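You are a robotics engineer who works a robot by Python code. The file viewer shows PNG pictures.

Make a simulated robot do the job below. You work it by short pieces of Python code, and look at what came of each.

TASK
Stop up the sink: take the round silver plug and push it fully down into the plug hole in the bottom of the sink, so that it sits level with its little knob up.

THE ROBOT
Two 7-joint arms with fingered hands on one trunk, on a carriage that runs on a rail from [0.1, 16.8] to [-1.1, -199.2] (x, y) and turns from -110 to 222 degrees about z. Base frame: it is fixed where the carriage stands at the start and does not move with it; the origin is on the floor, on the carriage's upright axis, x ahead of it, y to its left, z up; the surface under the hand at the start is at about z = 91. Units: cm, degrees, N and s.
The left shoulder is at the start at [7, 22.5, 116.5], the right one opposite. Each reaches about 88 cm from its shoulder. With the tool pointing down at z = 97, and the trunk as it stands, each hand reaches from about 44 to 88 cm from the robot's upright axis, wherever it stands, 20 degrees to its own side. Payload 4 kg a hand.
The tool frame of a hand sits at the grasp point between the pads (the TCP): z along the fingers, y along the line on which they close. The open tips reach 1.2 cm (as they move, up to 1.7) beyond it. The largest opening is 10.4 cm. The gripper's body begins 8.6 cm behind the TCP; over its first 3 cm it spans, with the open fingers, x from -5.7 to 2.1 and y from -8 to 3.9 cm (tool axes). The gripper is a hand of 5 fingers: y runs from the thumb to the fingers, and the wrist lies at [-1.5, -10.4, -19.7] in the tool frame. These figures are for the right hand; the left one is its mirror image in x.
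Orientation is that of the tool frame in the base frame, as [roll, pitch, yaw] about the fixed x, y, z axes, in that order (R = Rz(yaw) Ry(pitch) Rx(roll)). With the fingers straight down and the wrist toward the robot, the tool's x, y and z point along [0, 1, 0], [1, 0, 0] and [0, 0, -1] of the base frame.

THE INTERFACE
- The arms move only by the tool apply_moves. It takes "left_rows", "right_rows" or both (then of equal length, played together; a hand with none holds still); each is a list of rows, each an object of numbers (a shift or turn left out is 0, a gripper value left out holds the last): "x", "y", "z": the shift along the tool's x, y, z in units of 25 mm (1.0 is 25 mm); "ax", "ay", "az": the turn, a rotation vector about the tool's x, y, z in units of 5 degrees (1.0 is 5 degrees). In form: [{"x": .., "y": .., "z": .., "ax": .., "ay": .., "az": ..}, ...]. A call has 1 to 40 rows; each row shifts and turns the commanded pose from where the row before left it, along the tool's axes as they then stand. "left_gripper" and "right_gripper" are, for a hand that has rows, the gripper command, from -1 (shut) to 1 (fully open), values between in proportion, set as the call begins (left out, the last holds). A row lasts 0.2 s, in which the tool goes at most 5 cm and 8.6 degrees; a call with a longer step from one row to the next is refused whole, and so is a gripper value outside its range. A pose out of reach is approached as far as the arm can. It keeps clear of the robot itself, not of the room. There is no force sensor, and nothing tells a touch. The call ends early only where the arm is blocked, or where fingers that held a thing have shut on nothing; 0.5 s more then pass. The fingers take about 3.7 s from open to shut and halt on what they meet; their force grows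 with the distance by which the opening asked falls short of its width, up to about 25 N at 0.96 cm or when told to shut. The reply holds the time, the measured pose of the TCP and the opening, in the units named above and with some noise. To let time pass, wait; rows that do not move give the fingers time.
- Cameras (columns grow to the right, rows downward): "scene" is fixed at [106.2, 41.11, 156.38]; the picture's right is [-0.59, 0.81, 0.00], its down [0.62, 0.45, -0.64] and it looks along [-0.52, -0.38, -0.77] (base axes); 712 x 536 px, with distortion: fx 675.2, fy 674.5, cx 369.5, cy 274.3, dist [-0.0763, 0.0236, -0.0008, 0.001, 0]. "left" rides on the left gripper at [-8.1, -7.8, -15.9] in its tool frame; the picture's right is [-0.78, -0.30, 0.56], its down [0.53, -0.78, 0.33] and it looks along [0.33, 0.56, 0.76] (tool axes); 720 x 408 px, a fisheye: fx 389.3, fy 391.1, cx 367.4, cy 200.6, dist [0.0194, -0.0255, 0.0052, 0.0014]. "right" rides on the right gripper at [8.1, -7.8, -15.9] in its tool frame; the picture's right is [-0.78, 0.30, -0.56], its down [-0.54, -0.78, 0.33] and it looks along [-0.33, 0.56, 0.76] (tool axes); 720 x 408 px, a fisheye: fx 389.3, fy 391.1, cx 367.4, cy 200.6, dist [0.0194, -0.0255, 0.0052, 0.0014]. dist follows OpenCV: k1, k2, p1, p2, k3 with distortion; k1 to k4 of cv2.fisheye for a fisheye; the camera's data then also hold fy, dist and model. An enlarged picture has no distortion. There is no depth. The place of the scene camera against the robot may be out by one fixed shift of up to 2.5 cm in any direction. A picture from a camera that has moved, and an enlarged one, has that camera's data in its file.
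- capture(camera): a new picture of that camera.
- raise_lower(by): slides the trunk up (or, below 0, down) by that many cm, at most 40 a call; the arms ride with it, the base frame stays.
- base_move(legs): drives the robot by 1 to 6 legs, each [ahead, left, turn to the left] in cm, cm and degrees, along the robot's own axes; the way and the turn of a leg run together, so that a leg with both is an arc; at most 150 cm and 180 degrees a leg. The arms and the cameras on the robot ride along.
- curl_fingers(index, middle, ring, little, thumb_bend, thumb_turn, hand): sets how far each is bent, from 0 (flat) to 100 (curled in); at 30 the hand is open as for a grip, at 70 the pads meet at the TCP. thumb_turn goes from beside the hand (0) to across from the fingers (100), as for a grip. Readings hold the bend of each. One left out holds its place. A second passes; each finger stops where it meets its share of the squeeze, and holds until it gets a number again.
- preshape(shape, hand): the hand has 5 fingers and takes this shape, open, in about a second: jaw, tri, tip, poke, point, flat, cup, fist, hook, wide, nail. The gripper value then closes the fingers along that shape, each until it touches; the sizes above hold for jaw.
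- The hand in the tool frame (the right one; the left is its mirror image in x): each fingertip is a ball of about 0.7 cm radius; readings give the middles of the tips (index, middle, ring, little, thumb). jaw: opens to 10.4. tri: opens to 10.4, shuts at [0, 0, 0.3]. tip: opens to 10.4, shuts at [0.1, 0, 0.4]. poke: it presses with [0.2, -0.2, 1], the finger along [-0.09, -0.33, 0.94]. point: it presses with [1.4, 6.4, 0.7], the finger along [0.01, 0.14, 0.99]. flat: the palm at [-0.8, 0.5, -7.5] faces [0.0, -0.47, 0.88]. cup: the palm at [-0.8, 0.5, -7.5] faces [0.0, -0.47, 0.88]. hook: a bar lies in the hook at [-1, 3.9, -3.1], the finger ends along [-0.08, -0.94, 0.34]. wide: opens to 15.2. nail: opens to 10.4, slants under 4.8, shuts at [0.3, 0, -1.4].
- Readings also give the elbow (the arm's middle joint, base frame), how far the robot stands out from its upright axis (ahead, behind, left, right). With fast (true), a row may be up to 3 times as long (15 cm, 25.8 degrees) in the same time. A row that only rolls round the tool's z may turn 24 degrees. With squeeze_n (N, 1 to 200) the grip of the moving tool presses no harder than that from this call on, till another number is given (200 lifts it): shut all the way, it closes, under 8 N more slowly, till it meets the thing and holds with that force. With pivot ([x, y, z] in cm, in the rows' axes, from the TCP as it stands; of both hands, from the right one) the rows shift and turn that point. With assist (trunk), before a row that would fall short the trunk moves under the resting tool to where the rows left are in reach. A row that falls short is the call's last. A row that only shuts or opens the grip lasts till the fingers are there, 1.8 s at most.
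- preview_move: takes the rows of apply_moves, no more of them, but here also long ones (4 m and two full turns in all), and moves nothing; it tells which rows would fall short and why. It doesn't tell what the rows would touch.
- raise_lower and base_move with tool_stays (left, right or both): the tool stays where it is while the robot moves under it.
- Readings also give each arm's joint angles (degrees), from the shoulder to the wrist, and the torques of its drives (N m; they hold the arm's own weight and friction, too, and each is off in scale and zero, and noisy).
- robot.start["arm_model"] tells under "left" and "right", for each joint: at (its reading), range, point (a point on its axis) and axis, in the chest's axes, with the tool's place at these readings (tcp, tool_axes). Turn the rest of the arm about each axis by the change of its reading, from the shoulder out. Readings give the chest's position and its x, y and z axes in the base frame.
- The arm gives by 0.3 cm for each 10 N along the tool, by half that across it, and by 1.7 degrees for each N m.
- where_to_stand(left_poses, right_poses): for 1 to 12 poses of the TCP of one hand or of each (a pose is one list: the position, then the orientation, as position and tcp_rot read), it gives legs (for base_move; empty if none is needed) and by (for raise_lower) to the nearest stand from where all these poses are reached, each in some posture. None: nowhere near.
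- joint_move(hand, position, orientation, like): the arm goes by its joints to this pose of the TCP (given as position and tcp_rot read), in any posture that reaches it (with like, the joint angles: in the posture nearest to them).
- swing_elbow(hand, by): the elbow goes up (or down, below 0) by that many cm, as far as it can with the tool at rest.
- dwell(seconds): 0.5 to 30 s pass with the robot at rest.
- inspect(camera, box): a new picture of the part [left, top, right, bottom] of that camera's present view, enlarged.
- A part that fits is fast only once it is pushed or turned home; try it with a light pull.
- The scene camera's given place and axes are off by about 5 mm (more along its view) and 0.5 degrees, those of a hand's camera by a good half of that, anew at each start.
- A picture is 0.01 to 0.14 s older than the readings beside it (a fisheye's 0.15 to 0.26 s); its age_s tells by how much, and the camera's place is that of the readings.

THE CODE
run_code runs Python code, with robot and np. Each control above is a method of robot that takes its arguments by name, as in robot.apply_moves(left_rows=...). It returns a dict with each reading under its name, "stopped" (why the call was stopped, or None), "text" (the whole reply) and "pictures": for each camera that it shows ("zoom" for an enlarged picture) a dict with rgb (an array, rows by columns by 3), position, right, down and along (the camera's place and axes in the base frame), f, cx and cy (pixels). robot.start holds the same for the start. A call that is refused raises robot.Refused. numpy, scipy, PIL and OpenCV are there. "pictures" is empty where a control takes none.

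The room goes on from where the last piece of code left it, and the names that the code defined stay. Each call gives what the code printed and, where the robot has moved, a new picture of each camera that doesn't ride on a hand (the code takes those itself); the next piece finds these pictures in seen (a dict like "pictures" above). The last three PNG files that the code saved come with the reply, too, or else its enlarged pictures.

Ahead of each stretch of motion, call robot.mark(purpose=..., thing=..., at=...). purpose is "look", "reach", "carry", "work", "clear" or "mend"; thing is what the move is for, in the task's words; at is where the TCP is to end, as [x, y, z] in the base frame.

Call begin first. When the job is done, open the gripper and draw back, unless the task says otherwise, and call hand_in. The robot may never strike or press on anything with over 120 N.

Request:
begin()

```text
The code runs in /workdir/runs/start0.
time_s: 0.0
left_position: [47.31, 37.91, 114.68]
left_tcp_rot: [-180.0, 0.0, 90.1]
left_finger_gap: 10.36
left_shape: jaw
left_bend: [30.0, 30.0, 30.0, 30.0, 30.0, 97.0]
left_fingertips: [[-0.6, 5.78, 0.29], [1.12, 5.83, 0.43], [2.77, 6.06, 0.0], [4.29, 5.67, -1.88], [0.0, -5.9, 0.17]]
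left_joint angles: [56.1, 58.1, -6.7, 115.1, 67.1, -115.0, 27.3]
left_joint torques: [11.24, 10.57, 4.45, 1.43, -0.28, 0.71, -0.06]
left_elbow: [23.05, 51.46, 107.84]
right_position: [62.26, -4.31, 113.95]
right_tcp_rot: [-180.0, 0.0, 90.0]
right_finger_gap: 10.37
right_shape: jaw
right_bend: [30.0, 30.0, 30.0, 30.0, 30.0, 97.0]
right_fingertips: [[0.52, 5.82, 0.32], [-1.06, 5.89, 0.32], [-2.79, 5.92, 0.05], [-4.32, 5.73, -2.0], [-0.03, -5.93, 0.21]]
right_joint angles: [98.3, 20.6, -71.6, 86.3, -117.3, 95.0, -119.8]
right_joint torques: [20.58, 0.32, 8.25, 0.51, -0.95, -0.24, 0.35]
right_elbow: [39.19, -32.82, 121.96]
trunk travel left (down, up): [-66.0, 28.0]
robot x, y, heading: [-0.22, -0.14, 0.0]
stands out: [69.9, 22.8, 59.2, 221.3]
chest position: [0.02, -0.05, 116.46]
chest axes: [[1.0, 0.0, 0.0], [0.0, 1.0, 0.0], [0.0, 0.0, 1.0]]
at 0 s; pictures: scene
```

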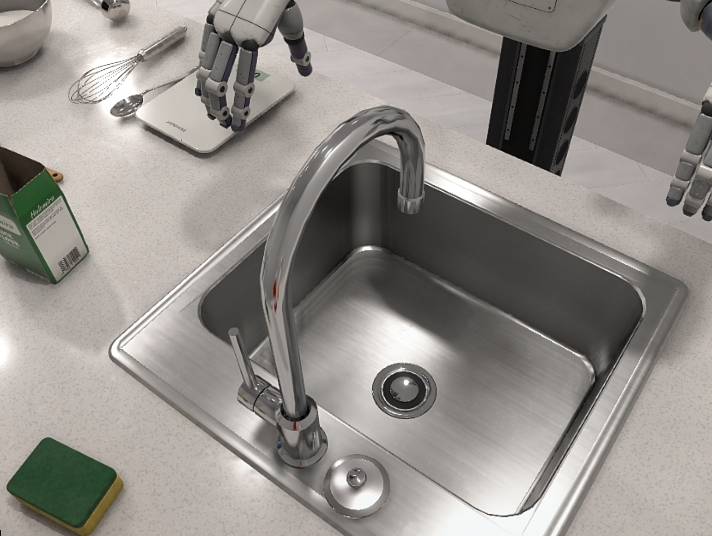

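```python
from PIL import Image
import cv2
print(robot.start.keys())
print(robot.start['arm_model'])
p=robot.start['pictures']['scene']
print({k:v for k,v in p.items() if k!='rgb'})
def save(p,name):
    Image.fromarray(p['rgb']).save(name)
z1=robot.inspect(camera='scene',box=[306,436,406,536]); save(z1['pictures']['zoom'],'z1.png')
print({k:v for k,v in z1['pictures']['zoom'].items() if k!='rgb'}, z1['pictures']['zoom']['rgb'].shape)
z2=robot.inspect(camera='scene',box=[354,340,454,440]); save(z2['pictures']['zoom'],'z2.png')
l=robot.capture(camera='left'); r=robot.capture(camera='right')
Image.fromarray(np.vstack([l['pictures']['left']['rgb'],r['pictures']['right']['rgb']])).save('hands.png')
print({k:v for k,v in l['pictures']['left'].items() if k!='rgb'})
```

```text
dict_keys(['stopped', 'text', 'time_s', 'left_position', 'left_tcp_rot', 'left_finger_gap', 'left_shape', 'left_bend', 'left_fingertips', 'left_joint angles', 'left_joint torques', 'left_elbow', 'right_position', 'right_tcp_rot', 'right_finger_gap', 'right_shape', 'right_bend', 'right_fingertips', 'right_joint angles', 'right_joint torques', 'right_elbow', 'trunk travel left (down, up)', 'robot x, y, heading', 'stands out', 'chest position', 'chest axes', 'pictures', 'arm_model'])
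{'left': {'at': [56.14, 58.14, -6.67, 115.12, 67.09, -114.98, 27.32], 'range': [[-66.0, 170.0], [-23.0, 147.0], [-147.0, 147.0], [2.0, 144.0], [-164.0, 164.0], [-115.0, 115.0], [-172.0, 172.0]], 'point': [[7.0, 15.5, 0.0], [7.0, 22.5, 0.0], [11.47, 31.16, -3.0], [23.17, 51.25, -8.46], [28.49, 48.48, 0.08], [36.96, 39.43, 17.96], [40.27, 39.43, 13.57]], 'axis': [[0.0, -1.0, 0.0], [0.5571, 0.0, 0.8304], [-0.4384, -0.8493, 0.2941], [0.6358, -0.5243, -0.5664], [-0.3891, 0.416, -0.8219], [-0.3664, -0.8885, -0.2762], [-0.6019, 0.0, 0.7986]], 'slides': [False, False, False, False, False, False, False], 'tcp': [47.4, 37.93, -1.76], 'tool_axes': [[-0.0001, 1.0, 0.0], [1.0, 0.0001, 0.0001], [0.0001, 0.0, -1.0]]}, 'right': {'at': [98.26, 20.57, -71.64, 86.31, -117.25, 94.96, -119.84], 'range': [[-66.0, 170.0], [-23.0, 147.0], [-147.0, 147.0], [2.0, 144.0], [-164.0, 164.0], [-115.0, 115.0], [-172.0, 172.0]], 'point': [[7.0, -15.5, 0.0], [7.0, -22.5, 0.0], [16.45, -26.08, 1.37], [39.07, -32.67, 5.29], [44.4, -24.63, 9.28], [51.88, -5.83, 17.27], [55.19, -5.83, 12.88]], 'axis': [[0.0, -1.0, 0.0], [0.1436, 0.0, -0.9896], [0.9265, -0.3513, 0.1345], [-0.2458, -0.2949, 0.9234], [0.3438, 0.8642, 0.3675], [-0.6931, 0.4975, -0.5215], [0.6015, 0.0005, -0.7989]], 'slides': [False, False, False, False, False, False, False], 'tcp': [62.32, -4.32, -2.45], 'tool_axes': [[-0.0003, 1.0, 0.0004], [1.0, 0.0003, -0.0004], [-0.0004, 0.0004, -1.0]]}}
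{'position': array([106.2 ,  41.11, 156.38]), 'right': array([-0.5901,  0.8073,  0.    ]), 'down': array([ 0.6196,  0.4529, -0.641 ]), 'along': array([-0.5175, -0.3783, -0.7675]), 'f': 675.2, 'cx': 369.5, 'cy': 274.3, 'fy': 674.5, 'dist': array([-0.0763,  0.0236, -0.0008,  0.001 ,  0.    ]), 'model': 'radial', 'age_s': 0.113}
{'position': array([106.2 ,  41.11, 156.38]), 'right': array([-0.5901,  0.8073,  0.    ]), 'down': array([ 0.6196,  0.4529, -0.641 ]), 'along': array([-0.5175, -0.3783, -0.7675]), 'f': 3538.8, 'cx': 428.1, 'cy': -852.6, 'age_s': 0.113} (539, 712, 3)
{'position': array([ 39.68,  29.79, 130.61]), 'right': array([-0.2953, -0.7767, -0.5564]), 'down': array([-0.777 ,  0.5341, -0.3333]), 'along': array([ 0.5561,  0.3338, -0.7611]), 'f': 389.3, 'cx': 367.4, 'cy': 200.6, 'fy': 391.1, 'dist': array([ 0.0194, -0.0255,  0.0052,  0.0014]), 'model': 'fisheye', 'age_s': 0.235}
at 0 s; pictures: z1.png, z2.png, hands.png
```

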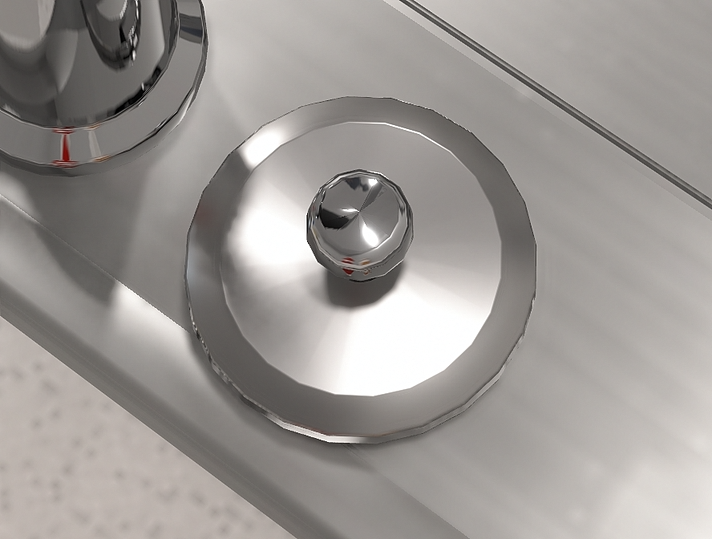

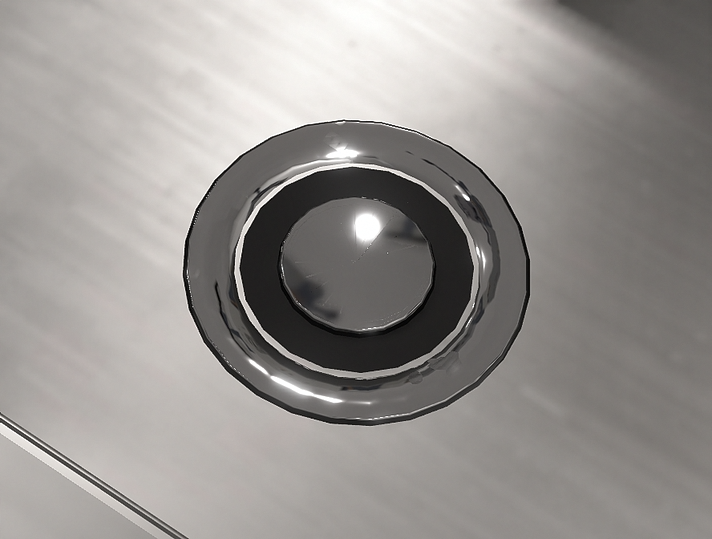

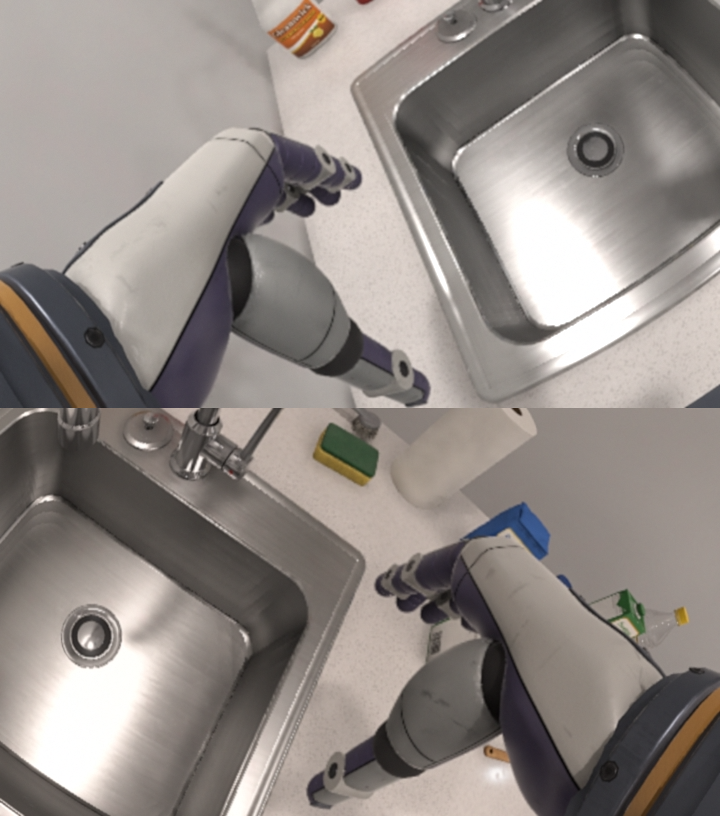

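```python
def ray(p,u,v):
    if 'dist' in p and p.get('model')=='fisheye':
        K=np.array([[p['f'],0,p['cx']],[0,p['fy'],p['cy']],[0,0,1.]])
        xy=cv2.fisheye.undistortPoints(np.array([[[u,v]]],float),K,np.array(p['dist'],float))[0,0]
    elif 'dist' in p:
        K=np.array([[p['f'],0,p['cx']],[0,p['fy'],p['cy']],[0,0,1.]])
        xy=cv2.undistortPoints(np.array([[[u,v]]],float),K,np.array(p['dist'],float))[0,0]
    else:
        xy=[(u-p['cx'])/p['f'],(v-p['cy'])/p.get('fy',p['f'])]
    d=xy[0]*np.array(p['right'])+xy[1]*np.array(p['down'])+np.array(p['along'])
    return np.array(p['position'],float),d/np.linalg.norm(d)
def proj(p,X):
    X=np.atleast_2d(np.array(X,float))-np.array(p['position'])
    C=np.stack([X@p['right'],X@p['down'],X@p['along']],1)
    K=np.array([[p['f'],0,p['cx']],[0,p.get('fy',p['f']),p['cy']],[0,0,1.]])
    if 'dist' in p and p.get('model')=='fisheye':
        return cv2.fisheye.projectPoints(C[None],np.zeros(3),np.zeros(3),K,np.array(p['dist'],float))[0][0]
    return cv2.projectPoints(C,np.zeros(3),np.zeros(3),K,np.array(p.get('dist',np.zeros(5)),float))[0][:,0]
def tri(rays):
    A=np.zeros((3,3));b=np.zeros(3)
    for o,d in rays:
        M=np.eye(3)-np.outer(d,d);A+=M;b+=M@o
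    X=np.linalg.solve(A,b)
    return X,[round(float(np.linalg.norm(np.cross(X-o,d))),2) for o,d in rays]
def onz(p,u,v,z):
    o,d=ray(p,u,v);return o+d*(z-o[2])/d[2]
def zoom(cam,box,name=None):
    p=robot.inspect(camera=cam,box=box)['pictures']['zoom']
    if name: save(p,name)
    return p
S0=robot.start['pictures']['scene'];L0=l['pictures']['left'];R0=r['pictures']['right']
Z1=z1['pictures']['zoom'];Z2=z2['pictures']['zoom']
Lp=zoom('left',[415,0,535,68]);Lh=zoom('left',[536,116,656,184]);Rp=zoom('right',[100,0,220,68]);Rh=zoom('right',[25,190,157,265])
Image.fromarray(np.vstack([Lp['rgb'],Rp['rgb']])).save('a.png')
Image.fromarray(np.vstack([Lh['rgb'],Rh['rgb']])).save('b.png')
print(Lp['rgb'].shape,Rp['rgb'].shape,Lh['rgb'].shape,Rh['rgb'].shape)
```

```text
(720, 720, 3) (720, 720, 3) (720, 720, 3) (720, 720, 3)
at 0 s; pictures: a.png, b.png
```

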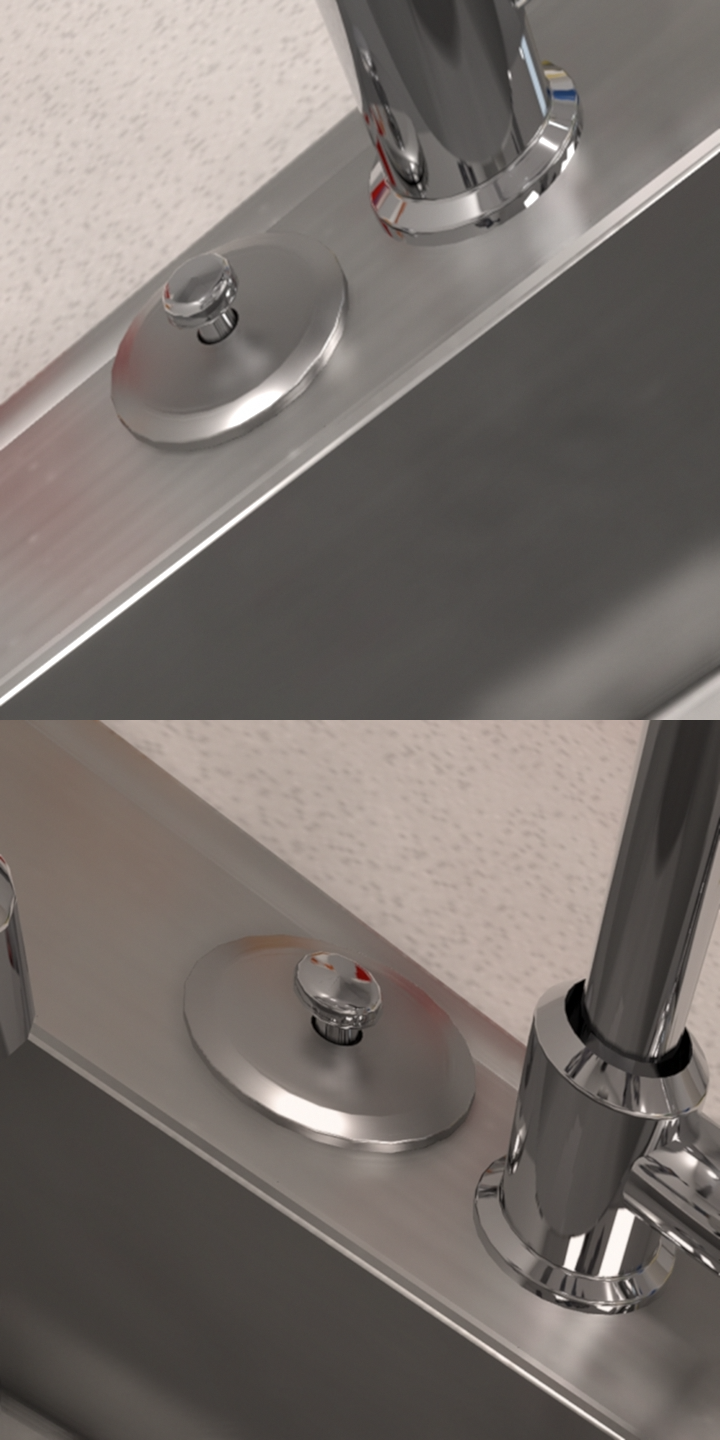

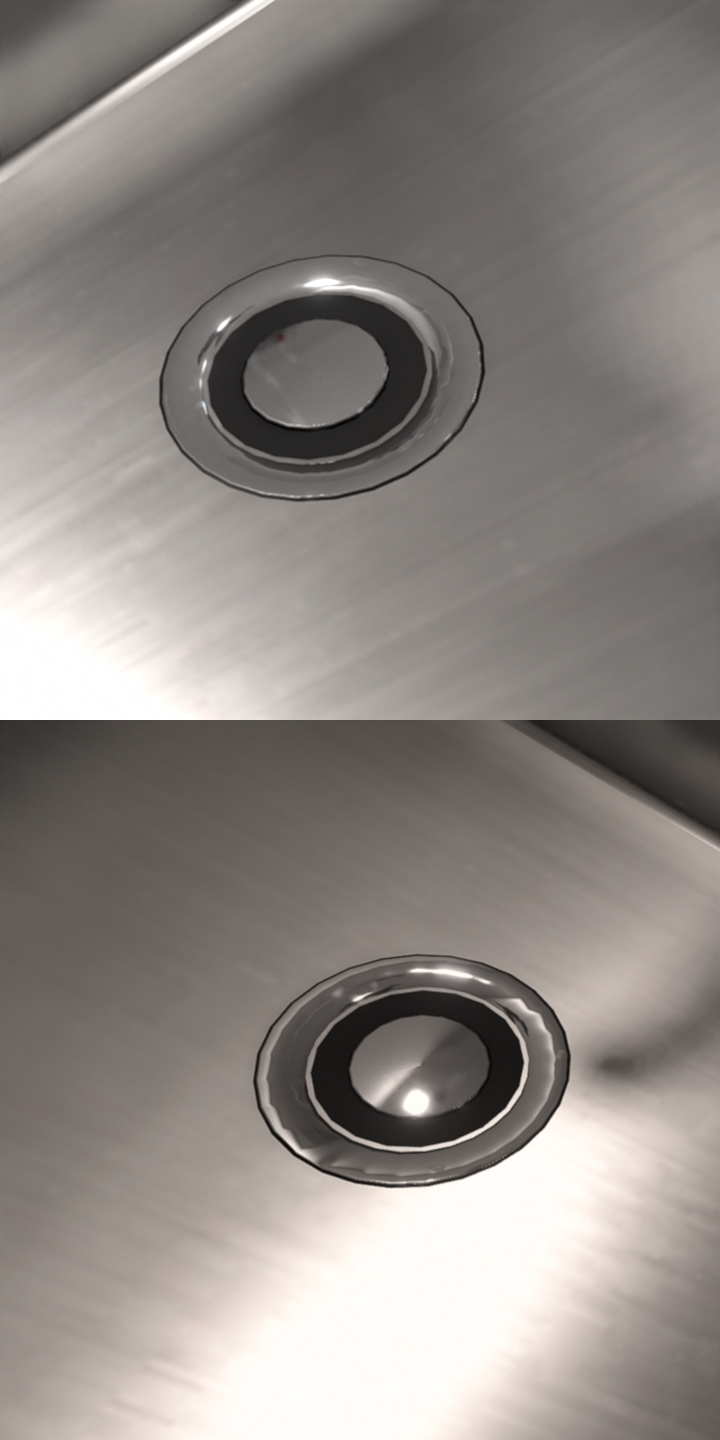

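```python
for q in (Lp,Rp,Lh,Rh): print({k:v for k,v in q.items() if k!='rgb'})
print('knob top', tri([ray(Lp,197,283),ray(Rp,338,982-720)]), tri([ray(Lp,197,283),ray(Rp,338,982-720),ray(Z1,358,213)]))
print('stem base', tri([ray(Lp,218,326),ray(Rp,336,1027-720)]))
print('disc', tri([ray(Lp,229,338),ray(Rp,330,1040-720)]), tri([ray(Lp,229,338),ray(Rp,330,1040-720),ray(Z1,361,267)]))
print('hole', tri([ray(Lh,322,377),ray(Rh,412,1070-720)]), tri([ray(Lh,322,377),ray(Rh,412,1070-720),ray(Z2,356,272)]))
print('hole inner', tri([ray(Lh,316,373),ray(Rh,420,1066-720)]), tri([ray(Lh,316,373),ray(Rh,420,1066-720),ray(Z2,357,264)]))
print('hole black', tri([ray(Lh,319,378),ray(Rh,418,1069-720)]), tri([ray(Lh,319,378),ray(Rh,418,1069-720),ray(Z2,357,269)]))
```

```text
{'position': array([ 39.68,  29.79, 130.61]), 'right': array([-0.2953, -0.7767, -0.5564]), 'down': array([-0.777 ,  0.5341, -0.3333]), 'along': array([ 0.5561,  0.3338, -0.7611]), 'f': 1900.4, 'cx': -242.1, 'cy': 1268.8, 'age_s': 0.235}
{'position': array([ 54.41,   3.82, 129.93]), 'right': array([ 0.2968, -0.7758,  0.5569]), 'down': array([-0.7763, -0.5356, -0.3325]), 'along': array([ 0.5562, -0.3336, -0.7612]), 'f': 1418.6, 'cx': 1306.2, 'cy': 1109.9, 'age_s': 0.176}
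{'position': array([ 39.68,  29.79, 130.61]), 'right': array([-0.2953, -0.7767, -0.5564]), 'down': array([-0.777 ,  0.5341, -0.3333]), 'along': array([ 0.5561,  0.3338, -0.7611]), 'f': 1537.7, 'cx': -709.1, 'cy': 603.1, 'age_s': 0.235}
{'position': array([ 54.41,   3.82, 129.93]), 'right': array([ 0.2968, -0.7758,  0.5569]), 'down': array([-0.7763, -0.5356, -0.3325]), 'along': array([ 0.5562, -0.3336, -0.7612]), 'f': 1156.9, 'cx': 1410.9, 'cy': 249.2, 'age_s': 0.176}
knob top (array([85.60049147, 23.51254833, 93.80748475]), [0.12, 0.12]) (array([85.52643161, 23.77999629, 93.75128241]), [0.3, 0.29, 0.53])
stem base (array([85.65011506, 23.54037725, 92.16104926]), [0.12, 0.12])
disc (array([85.33531654, 23.48854191, 91.8861362 ]), [0.15, 0.15]) (array([85.55595146, 23.82852281, 91.54284106]), [0.43, 0.21, 0.55])
hole (array([64.23909524, 16.23995822, 74.79580921]), [0.28, 0.28]) (array([64.58903488, 16.4129904 , 73.67282465]), [0.57, 0.24, 0.36])
hole inner (array([64.56025081, 16.2107117 , 74.5308168 ]), [0.25, 0.25]) (array([64.68040604, 16.39478758, 74.01167115]), [0.43, 0.2, 0.36])
hole black (array([64.4456432 , 16.217354  , 74.36227543]), [0.27, 0.27]) (array([64.61836756, 16.39569203, 73.70557842]), [0.47, 0.21, 0.35])
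at 0 s; pictures: none, as the robot has not moved
```

```python
np.set_printoptions(precision=2,suppress=True)
from scipy.optimize import least_squares
def circ(p,pts,z):
    P=np.array([onz(p,u,v,z)[:2] for u,v in pts])
    s=least_squares(lambda c:np.linalg.norm(P-c[:2],axis=1)-c[2],[*P.mean(0),2])
    return s.x,np.abs(s.fun).max()
print('disc scene',circ(Z1,[(360,97),(186,270),(537,260),(360,437),(237,148),(480,146),(240,395),(490,383)],91.6))
print('knob scene',circ(Z1,[(306,225),(413,225),(360,171),(360,279)],93.3))
print('disc L',circ(Lp,[(111,385),(347,290),(285,232),(180,446),(262,418),(325,352),(135,318)],91.6))
print('disc R',circ(Rp,[(184,280),(476,365),(265,214),(385,426),(250,375),(440,280)],91.6))
print('knob L',circ(Lp,[(163,303),(238,280),(215,252),(185,327)],93.3))
print('knob R',circ(Rp,[(294,260),(383,280),(325,230),(350,308)],93.3))
for z in (74,74.5):
  print('hole outer',circ(Z2,[(183,268),(530,275),(350,120),(365,425)],z),circ(Lh,[(160,390),(485,362),(335,255),(310,500)],z),circ(Rh,[(254,360),(570,340),(420,234),(405,467)],z))
  print('hole black',circ(Z2,[(238,268),(476,270),(355,166),(360,374)],z),circ(Lh,[(207,385),(431,370),(325,294),(315,461)],z),circ(Rh,[(311,355),(526,345),(422,271),(412,428)],z))
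# sink
for n,(u,v) in dict(rim_fr=(110,352),rim_nl=(688,287),in_fr=(200,305),in_nl=(643,295),in_nr=(362,158),tapbase=(302,447)).items(): print(n,onz(S0,u,v,91.3))
for n,(u,v) in dict(fl_nr=(365,248),fl_nl=(593,365)).items(): print(n,onz(S0,u,v,75))
print('spout',tri([ray(S0,411,207),ray(R0,80,432-408)]))
print('tapbase',tri([ray(S0,302,447),ray(Rp,575,1230-720),ray(Lp,476,145)]))
big=zoom('scene',[180,90,480,480],'a.png')
```

```text
disc scene (array([85.43, 24.34,  3.31]), np.float64(0.05183646080542026))
knob scene (array([85.39, 24.33,  1.01]), np.float64(0.024330167417510706))
disc L (array([85.56, 23.52,  3.46]), np.float64(0.05838617484675135))
disc R (array([86.  , 23.64,  3.46]), np.float64(0.09979311322568352))
knob L (array([85.76, 23.44,  1.15]), np.float64(0.061032091994703164))
knob R (array([86.  , 23.73,  1.14]), np.float64(0.13300464625848818))
hole outer (array([64.77, 16.81,  4.52]), np.float64(0.0033798111814062892)) (array([64.52, 16.07,  4.59]), np.float64(0.0025199189468514405)) (array([64.88, 16.39,  4.59]), np.float64(0.005954872890955087))
hole black (array([64.76, 16.83,  3.09]), np.float64(0.0066288886586409745)) (array([64.46, 16.08,  3.15]), np.float64(0.018374537841898686)) (array([64.87, 16.34,  3.11]), np.float64(0.0142879002444527))
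hole outer (array([65.02, 16.96,  4.49]), np.float64(0.0033592976358010063)) (array([64.3 , 16.19,  4.55]), np.float64(0.0024976621086238993)) (array([64.79, 16.28,  4.55]), np.float64(0.005901637830072914))
hole black (array([65.02, 16.97,  3.07]), np.float64(0.006588655054253767)) (array([64.24, 16.2 ,  3.12]), np.float64(0.01821224730895743)) (array([64.78, 16.23,  3.09]), np.float64(0.014160170058767019))
rim_fr [89.57 -8.32 91.3 ]
rim_nl [40.43 42.53 91.3 ]
in_fr [78.42 -4.74 91.3 ]
in_nl [45.05 38.34 91.3 ]
in_nr [44.97 -5.02 91.3 ]
tapbase [85.38 17.19 91.3 ]
fl_nr [47.26 -2.88 75.  ]
fl_nl [46.17 36.61 75.  ]
spout (array([ 66.71,  16.92, 111.11]), [0.18, 0.18])
tapbase (array([85.4 , 16.41, 91.29]), [0.73, 0.19, 0.58])
at 0 s; pictures: a.png
```

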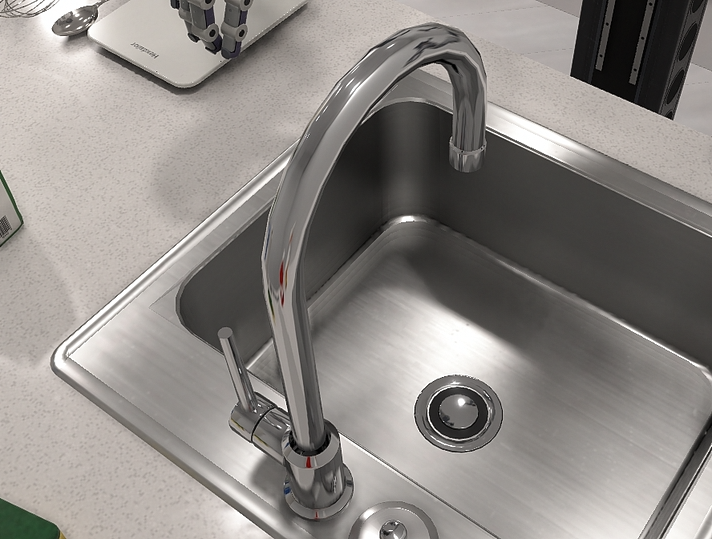

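```python
for uv in [(252,0),(268,55),(280,125),(310,240),(370,390)]: print(uv,onz(L0,*uv,91))
for uv in [(430,125),(712,243)]: print('front',onz(S0,*uv,91))
def ony(p,u,v,y):
    o,d=ray(p,u,v);return o+d*(y-o[1])/d[1]
for uv in [(467,155),(468,100),(460,58),(430,40),(385,62),(335,120),(295,200),(284,270),(300,380),(311,440)]: print('tap',ony(big,*uv,17.1))
for yaw in (90,65,55,45):
    print(yaw,robot.where_to_stand(left_poses=[[85.65,23.55,93.3,180,0,yaw],[85.65,23.55,99,180,0,yaw],[64.6,16.25,76,180,0,yaw]])['text'])
Image.fromarray(L0['rgb']).resize((1440,816)).save('a.png')
Image.fromarray(R0['rgb']).resize((1440,816)).save('b.png')
zoom('scene',[0,0,356,268],'c.png');
```

```text
(252, 0) [154.5   59.33  91.  ]
(268, 55) [118.4   57.51  91.  ]
(280, 125) [94.15 58.25 91.  ]
(310, 240) [68.66 57.81 91.  ]
(370, 390) [45.86 55.42 91.  ]
front [32.13 -1.39 91.  ]
front [30.73 42.62 91.  ]
tap [ 66.8   17.1  112.02]
tap [ 67.12  17.1  117.17]
tap [ 68.34  17.1  121.31]
tap [ 71.56  17.1  124.6 ]
tap [ 75.67  17.1  125.69]
tap [ 79.93  17.1  124.71]
tap [ 83.48  17.1  121.81]
tap [ 85.01  17.1  117.6 ]
tap [ 85.22  17.1  106.76]
tap [85.16 17.1  98.89]
90 legs: [[0.08, 14.46, 0.0], [0.0, 0.0, -60.0]]
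by: 0.0
65 legs: [[0.09, 16.78, 0.0], [0.0, 0.0, -60.0]]
by: 0.0
55 legs: [[0.09, 16.78, 0.0], [0.0, 0.0, -60.0]]
by: 0.0
45 legs: [[0.09, 16.78, 0.0], [0.0, 0.0, -60.0]]
by: 0.0
at 0 s; pictures: scene, a.png, b.png, c.png
```

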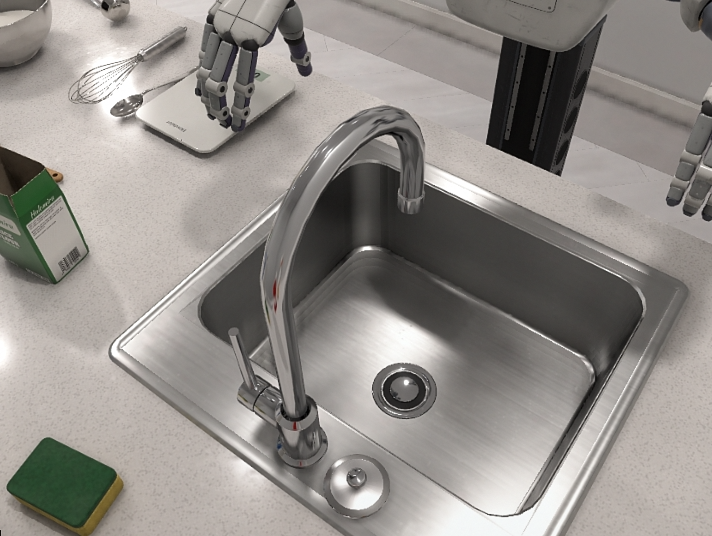

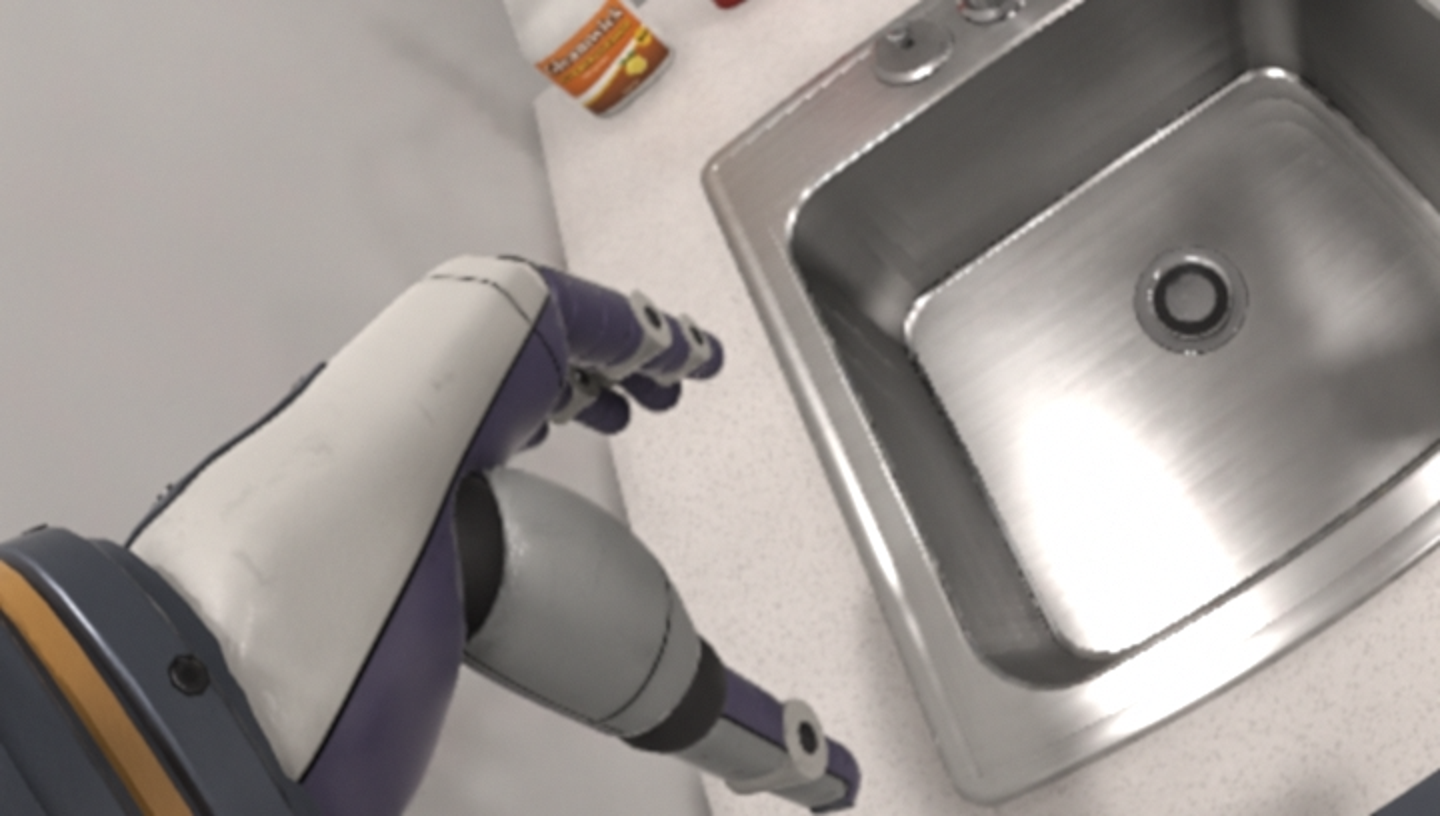

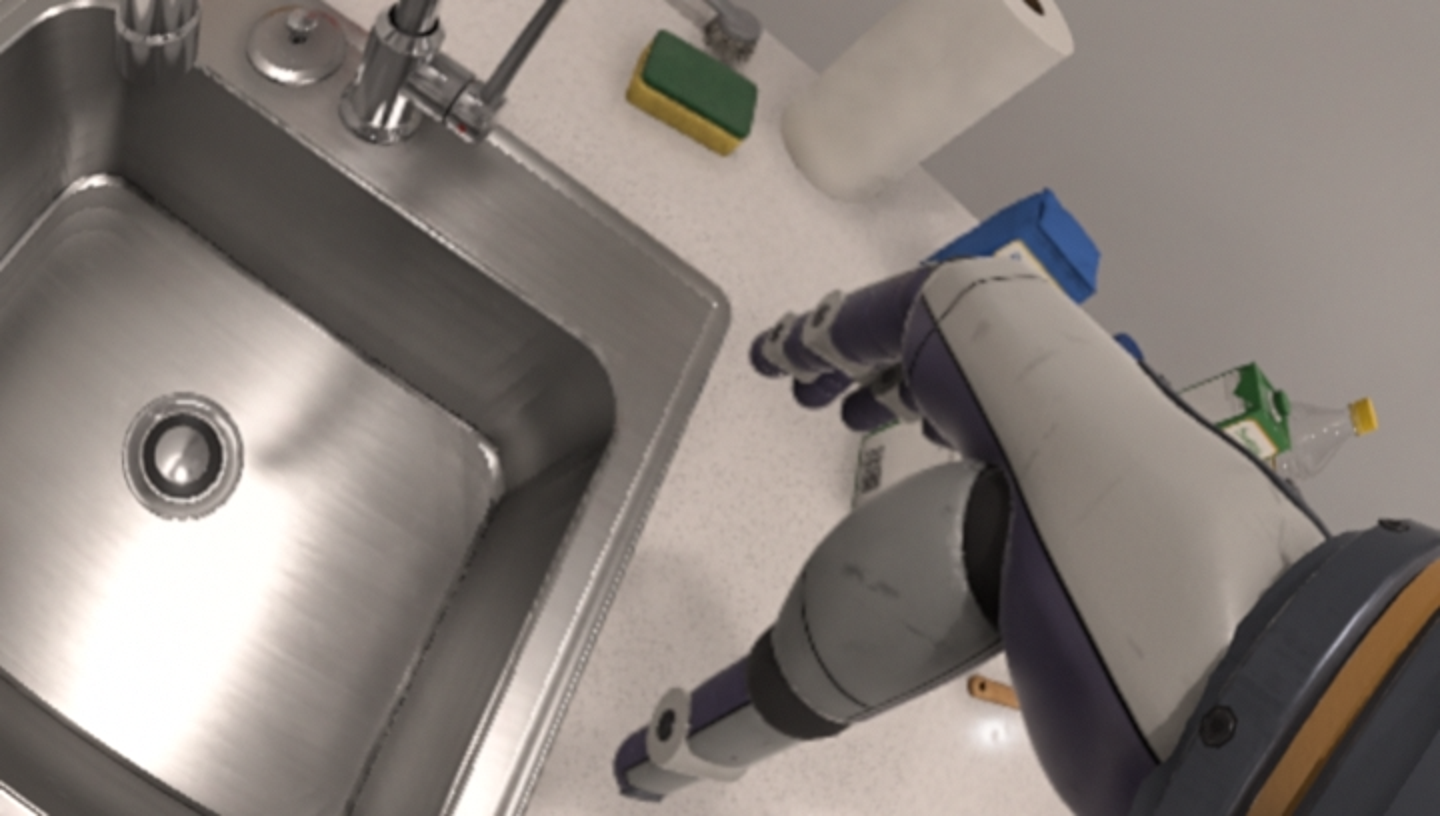

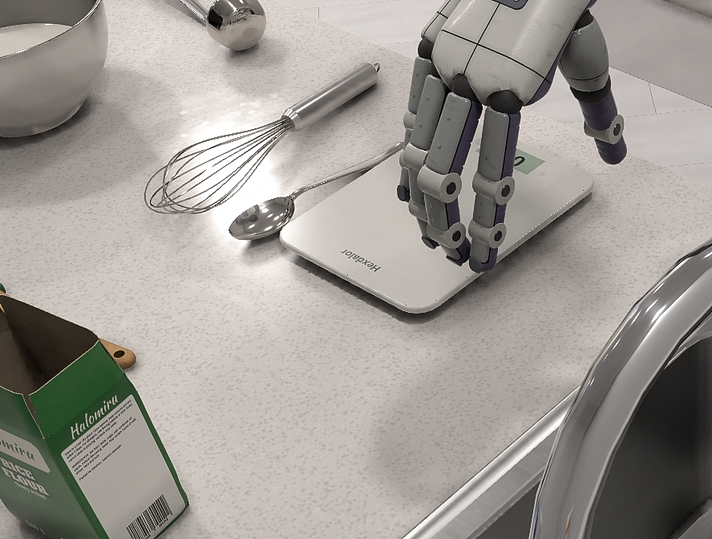

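```python
from scipy.spatial.transform import Rotation as Rot, Slerp
AM=robot.start['arm_model']['left']
def fk(q):
    R=np.eye(3);t=np.zeros(3);pts=[]
    for i in range(7):
        p=np.array(AM['point'][i]);a=np.array(AM['axis'][i]);a=a/np.linalg.norm(a)
        pts.append(R@p+t)
        Ri=Rot.from_rotvec(a*np.radians(q[i]-AM['at'][i])).as_matrix()
        t=t+R@(p-Ri@p);R=R@Ri
    return R@np.array(AM['tcp'])+t,R@np.array(AM['tool_axes']).T,np.array(pts)
def RM(rpy): return Rot.from_euler('xyz',rpy,degrees=True).as_matrix()
lo,hi=np.array(AM['range']).T
def ik(P,R,stand,q0):
    c=np.array([0,stand[0],116.46+stand[2]]);C=RM([0,0,stand[1]])
    Pc=C.T@(np.array(P)-c);Rc=C.T@R
    def f(q):
        p,r,_=fk(q);return np.r_[p-Pc,30*Rot.from_matrix(r@Rc.T).as_rotvec(),0.002*(q-q0)]
    s=least_squares(f,np.clip(q0,lo+.01,hi-.01),bounds=(lo,hi))
    pts=fk(s.x)[2]@C.T+c
    return s.x,np.linalg.norm(s.fun[:6]),pts
def rows_between(P0,R0_,way,step=4.0,astep=7.0):
    rows=[];P=np.array(P0,float);R=R0_.copy()
    for P1,R1 in way:
        P1=np.array(P1,float);rv=Rot.from_matrix(R.T@R1).as_rotvec()
        n=max(1,int(np.ceil(max(np.linalg.norm(P1-P)/step,np.degrees(np.linalg.norm(rv))/astep)-1e-6)))
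        d=(P1-P)/n
        for i in range(n):
            s=R.T@d/2.5;a=np.degrees(rv)/n/5
            rows.append(dict(x=float(s[0]),y=float(s[1]),z=float(s[2]),ax=float(a[0]),ay=float(a[1]),az=float(a[2])))
            R=R@Rot.from_rotvec(rv/n).as_matrix()
        P=P1
    return rows
st=robot.start
pv=robot.preview_move(left_rows=rows_between(st['left_position'],RM(st['left_tcp_rot']),[([76,28,103],RM([180,0,60])),([85.65,23.55,96],RM([180,0,60]))],step=2))
print(pv['text'],pv.keys())
for stand in [(0,-25,0),(10,-22,0),(14,-25,0),(14,-25,6),(16,-30,6),(10,-35,6)]:
    print('stand',stand)
    q=np.array(AM['at']);C=RM([0,0,stand[1]]);p,r_,_=fk(q);P=C@p+[0,stand[0],116.46+stand[2]];print(' hand',P)
    for T in ([82,26,101],[85.65,23.55,93.3],[72,25,96],[64.6,16.25,76]):
        for s in np.linspace(0,1,7)[1:]:
            q,e,pts=ik(P+(np.array(T)-P)*s,RM([180,0,58]),stand,q)
        P=np.array(T);print('  ',T,q.round(0),round(e,2),'elbow',pts[3],'w',pts[5])
```

```text
left hand would fall short: row 21, 22, 23, 24 (row 21: the arm is stretched; short by 1.1 cm and 0.0 degrees; no clear posture reaches the last pose from here; with assist the robot looks for a place from which the rows are in reach)
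left fingertips at the last pose, as now bent (base frame): [[90.4, 20.1, 95.7], [91.4, 21.5, 95.6], [92.3, 22.9, 96.0], [92.8, 24.4, 97.9], [80.6, 26.5, 95.8]] dict_keys(['stopped', 'text', 'left hand would fall short', 'left fingertips at the last pose, as now bent (base frame)', 'pictures'])
stand (0, -25, 0)
 hand [ 58.99  14.34 114.7 ]
   [82, 26, 101] [ 60.  52. -13.  56.  57. -84. -26.] 0.0 elbow [ 44.71  33.17 107.56] w [ 73.94  32.8  120.72]
   [85.65, 23.55, 93.3] [ 62.  45. -15.  41.  54. -73. -32.] 0.0 elbow [ 46.2   29.32 106.59] w [ 77.59  30.35 113.02]
   [72, 25, 96] [ 25.  60.   4.  88.  65. -81. -10.] 0.0 elbow [ 36.3   40.54 102.04] w [ 63.94  31.8  115.72]
   [64.6, 16.25, 76] [  2.  44.   1.  99.  46. -62.  -2.] 0.0 elbow [28.34 37.91 92.28] w [56.54 23.05 95.72]
stand (10, -22, 0)
 hand [ 58.16  27.41 114.7 ]
   [82, 26, 101] [ 65.  41. -21.  59.  52. -82. -15.] 0.0 elbow [ 45.71  39.27 106.98] w [ 73.94  32.8  120.72]
   [85.65, 23.55, 93.3] [ 65.  34. -24.  43.  50. -70. -21.] 0.0 elbow [ 46.64  35.27 106.27] w [ 77.59  30.35 113.02]
   [72, 25, 96] [ 41.  50. -14.  91.  56. -83.   1.] 0.0 elbow [ 39.38  46.04 100.82] w [ 63.94  31.8  115.72]
   [64.6, 16.25, 76] [ 19.  39. -21.  97.  36. -64.  12.] 0.0 elbow [32.39 43.75 91.68] w [56.54 23.05 95.72]
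stand (14, -25, 0)
 hand [ 58.99  28.34 114.7 ]
   [82, 26, 101] [ 63.  42. -21.  63.  51. -83. -10.] 0.0 elbow [ 46.7   41.7  106.34] w [ 73.94  32.8  120.72]
   [85.65, 23.55, 93.3] [ 63.  36. -23.  48.  48. -71. -16.] 0.0 elbow [ 47.39  37.87 105.34] w [ 77.59  30.35 113.02]
   [72, 25, 96] [ 40.  50. -15.  94.  54. -83.   6.] 0.0 elbow [ 40.9   48.28 100.7 ] w [ 63.94  31.8  115.72]
   [64.6, 16.25, 76] [ 19.  39. -23.  98.  33. -65.  17.] 0.0 elbow [34.22 45.69 91.58] w [56.54 23.05 95.72]
stand (14, -25, 6)
 hand [ 58.99  28.34 120.7 ]
   [82, 26, 101] [ 55.  42. -20.  64.  51. -77. -11.] 0.0 elbow [ 45.43  42.11 109.39] w [ 73.94  32.8  120.72]
   [85.65, 23.55, 93.3] [ 58.  34. -22.  45.  48. -65. -19.] 0.0 elbow [ 46.57  37.4  109.03] w [ 77.59  30.35 113.02]
   [72, 25, 96] [ 32.  49. -14.  92.  51. -76.   5.] 0.0 elbow [ 39.06  48.49 104.3 ] w [ 63.94  31.8  115.72]
   [64.6, 16.25, 76] [ 16.  35. -23.  90.  29. -57.  14.] 0.0 elbow [32.49 44.25 95.65] w [56.54 23.05 95.72]
stand (16, -30, 6)
 hand [ 60.01  25.15 120.7 ]
   [82, 26, 101] [ 50.  47. -16.  69.  51. -78.  -7.] 0.0 elbow [ 46.24  43.69 108.82] w [ 73.94  32.8  120.72]
   [85.65, 23.55, 93.3] [ 53.  40. -19.  52.  48. -66. -14.] 0.0 elbow [ 47.21  39.19 107.84] w [ 77.59  30.35 113.02]
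   [72, 25, 96] [ 25.  53.  -8.  96.  52. -75.   8.] 0.0 elbow [ 40.03  50.11 104.72] w [ 63.94  31.8  115.72]
   [64.6, 16.25, 76] [ 12.  37. -18.  93.  28. -57.  17.] 0.0 elbow [33.59 45.44 95.75] w [56.54 23.05 95.72]
stand (10, -35, 6)
 hand [ 60.58  13.88 120.7 ]
   [82, 26, 101] [ 36.  57.  -1.  71.  57. -78. -13.] 0.0 elbow [ 45.25  40.67 108.78] w [ 73.94  32.8  120.72]
   [85.65, 23.55, 93.3] [ 41.  50.  -6.  57.  53. -68. -20.] 0.0 elbow [ 46.64  36.23 107.1 ] w [ 77.59  30.35 113.02]
   [72, 25, 96] [  4.  56.  18.  98.  57. -76.  -0.] 0.0 elbow [ 37.61  45.97 104.16] w [ 63.94  31.8  115.72]
   [64.6, 16.25, 76] [ -5.  36.   4.  98.  33. -57.   5.] 0.0 elbow [29.98 40.99 94.96] w [56.54 23.05 95.72]
at 0 s; pictures: scene
```

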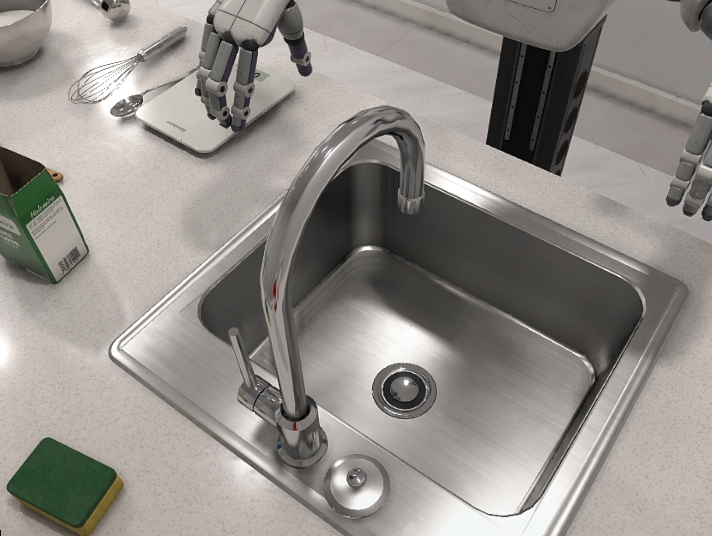

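```python
from scipy.interpolate import PchipInterpolator
CP=np.array(st['left_position'],float);CR=RM(st['left_tcp_rot'])
def path_rows(P0,Ra,pts,Rb=None,step=3.2,ease=True):
    Rb=Ra if Rb is None else Rb
    W=np.array([P0]+[np.array(p,float) for p in pts])
    s=np.r_[0,np.cumsum(np.maximum(np.linalg.norm(np.diff(W,axis=0),axis=1),1e-6))]
    f=PchipInterpolator(s,W)
    rv=Rot.from_matrix(Ra.T@Rb).as_rotvec()
    n=max(1,int(np.ceil(max(s[-1]/step,np.degrees(np.linalg.norm(rv))/6))))
    w=np.ones(n)
    if ease and n>=3: w=np.r_[0.5,np.ones(n-1),0.7,0.35]
    u=np.cumsum(w)/w.sum()
    rows=[];P=W[0];R=Ra
    for ui in u:
        P1=f(ui*s[-1]);R1=Ra@Rot.from_rotvec(rv*ui).as_matrix()
        d=R.T@(P1-P)/2.5;a=np.degrees(Rot.from_matrix(R.T@R1).as_rotvec())/5
        rows.append(dict(x=float(d[0]),y=float(d[1]),z=float(d[2]),ax=float(a[0]),ay=float(a[1]),az=float(a[2])))
        P,R=P1,R1
    return rows
def show(o):
    for k in ['stopped','time_s','left_position','left_tcp_rot','left_finger_gap','left_bend','left_fingertips','left_joint angles','left_joint torques','left_elbow','robot x, y, heading','chest position']:
        print(k,o.get(k))
def go(pts,Rb=None,step=3.2,ease=True,**kw):
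    global CP,CR,last
    rows=path_rows(CP,CR,pts,Rb,step,ease)
    last=robot.apply_moves(left_rows=rows,**kw)
    CP=np.array(pts[-1],float);CR=CR if Rb is None else Rb
    show(last);return last
RG=RM([180,0,60])
rows=path_rows(CP,CR,[[76.5,28.5,102]],RG)
pv=robot.preview_move(left_rows=rows);print(pv['text'])
if 'fall short: row' not in pv['text']:
    robot.mark(purpose='reach',thing='round silver plug',at=[85.65,23.55,93.3])
    show(robot.preshape(shape='tri',hand='left'))
    go([[76.5,28.5,102]],RG,left_gripper=-0.13)
    L1=robot.capture(camera='left')['pictures']['left'];save(L1,'a.png')
```

```text
every row is in reach
left fingertips at the last pose, as now bent (base frame): [[81.3, 25.0, 101.7], [82.2, 26.4, 101.6], [83.1, 27.8, 102.0], [83.6, 29.3, 103.9], [71.4, 31.4, 101.8]]
stopped None
time_s 0.9
left_position [47.3, 37.91, 114.69]
left_tcp_rot [-180.0, 0.0, 90.1]
left_finger_gap 10.21
left_bend [31.0, 30.0, 92.0, 92.0, 30.0, 97.0]
left_fingertips [[-0.82, 5.82, 0.28], [0.96, 5.9, 0.31], [2.48, -0.82, -4.97], [3.64, -0.86, -5.51], [0.0, -5.9, 0.17]]
left_joint angles [56.1, 58.1, -6.7, 115.1, 67.1, -115.0, 27.3]
left_joint torques [11.53, 10.32, 4.12, 0.48, -0.28, 0.67, 0.0]
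left_elbow [23.05, 51.46, 107.84]
robot x, y, heading [-0.22, -0.14, 0.0]
chest position [0.02, -0.05, 116.46]
stopped None
time_s 4.0
left_position [76.59, 28.26, 102.19]
left_tcp_rot [-179.9, 0.2, 60.0]
left_finger_gap 4.56
left_bend [53.0, 53.0, 95.0, 96.0, 51.0, 100.0]
left_fingertips [[-0.87, 2.89, 0.37], [0.77, 2.96, 0.29], [2.5, -0.68, -5.57], [3.76, -0.81, -6.21], [0.01, -2.98, 0.33]]
left_joint angles [77.5, 24.4, -35.3, 43.5, 59.1, -78.3, -24.6]
left_joint torques [23.04, 2.73, 3.42, 5.57, 0.33, 0.73, -0.06]
left_elbow [38.32, 35.64, 111.34]
robot x, y, heading [-0.22, -0.14, 0.0]
chest position [0.02, -0.07, 116.49]
at 4 s; pictures: scene, a.png
```

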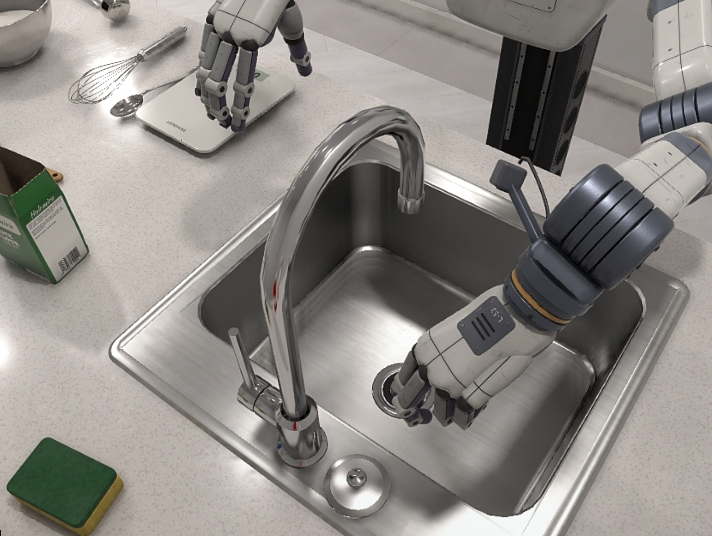

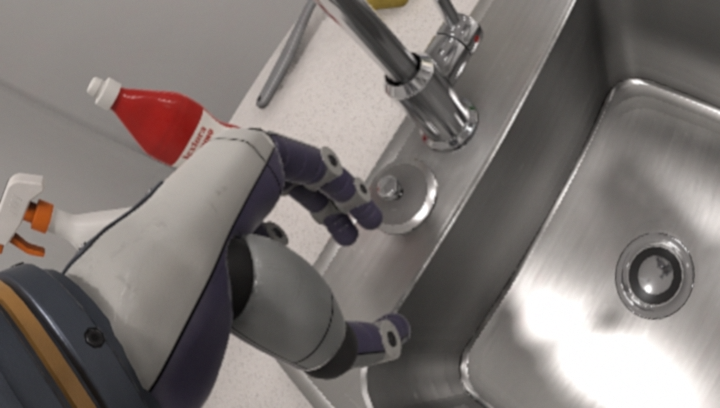

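```python
o=robot.base_move(legs=[[0,0,-28]],tool_stays='left');show(o);print(o['right_position'])
L1=robot.capture(camera='left')['pictures']['left']
u,v=proj(L1,[85.65,23.55,92.3])[0];print(u,v)
L1p=zoom('left',[u-55,v-55,u+55,v+55],'a.png')
u,v=proj(L1,[64.6,16.25,74.3])[0];print(u,v)
L1h=zoom('left',[u-55,v-55,u+55,v+55],'b.png')
print(L1p['rgb'].shape,L1h['rgb'].shape)
```

```text
stopped None
time_s 8.6
left_position [76.64, 27.97, 102.1]
left_tcp_rot [180.0, 0.2, 59.5]
left_finger_gap 4.56
left_bend [53.0, 53.0, 95.0, 96.0, 51.0, 100.0]
left_fingertips [[-0.87, 2.89, 0.37], [0.77, 2.96, 0.29], [2.5, -0.68, -5.57], [3.76, -0.81, -6.21], [0.01, -2.98, 0.33]]
left_joint angles [40.6, 72.5, -12.3, 74.5, 76.5, -77.9, -13.4]
left_joint torques [11.09, 19.21, 5.9, 3.19, 0.25, 0.75, -0.01]
left_elbow [39.5, 40.81, 109.61]
robot x, y, heading [0.11, -0.04, -28.4]
chest position [0.02, -0.02, 116.44]
[52.97, -33.37, 113.98]
395.4250327694811 194.3999432335997
654.2737122100534 275.16919886568127
(720, 720, 3) (720, 720, 3)
at 9 s; pictures: scene, a.png, b.png
```

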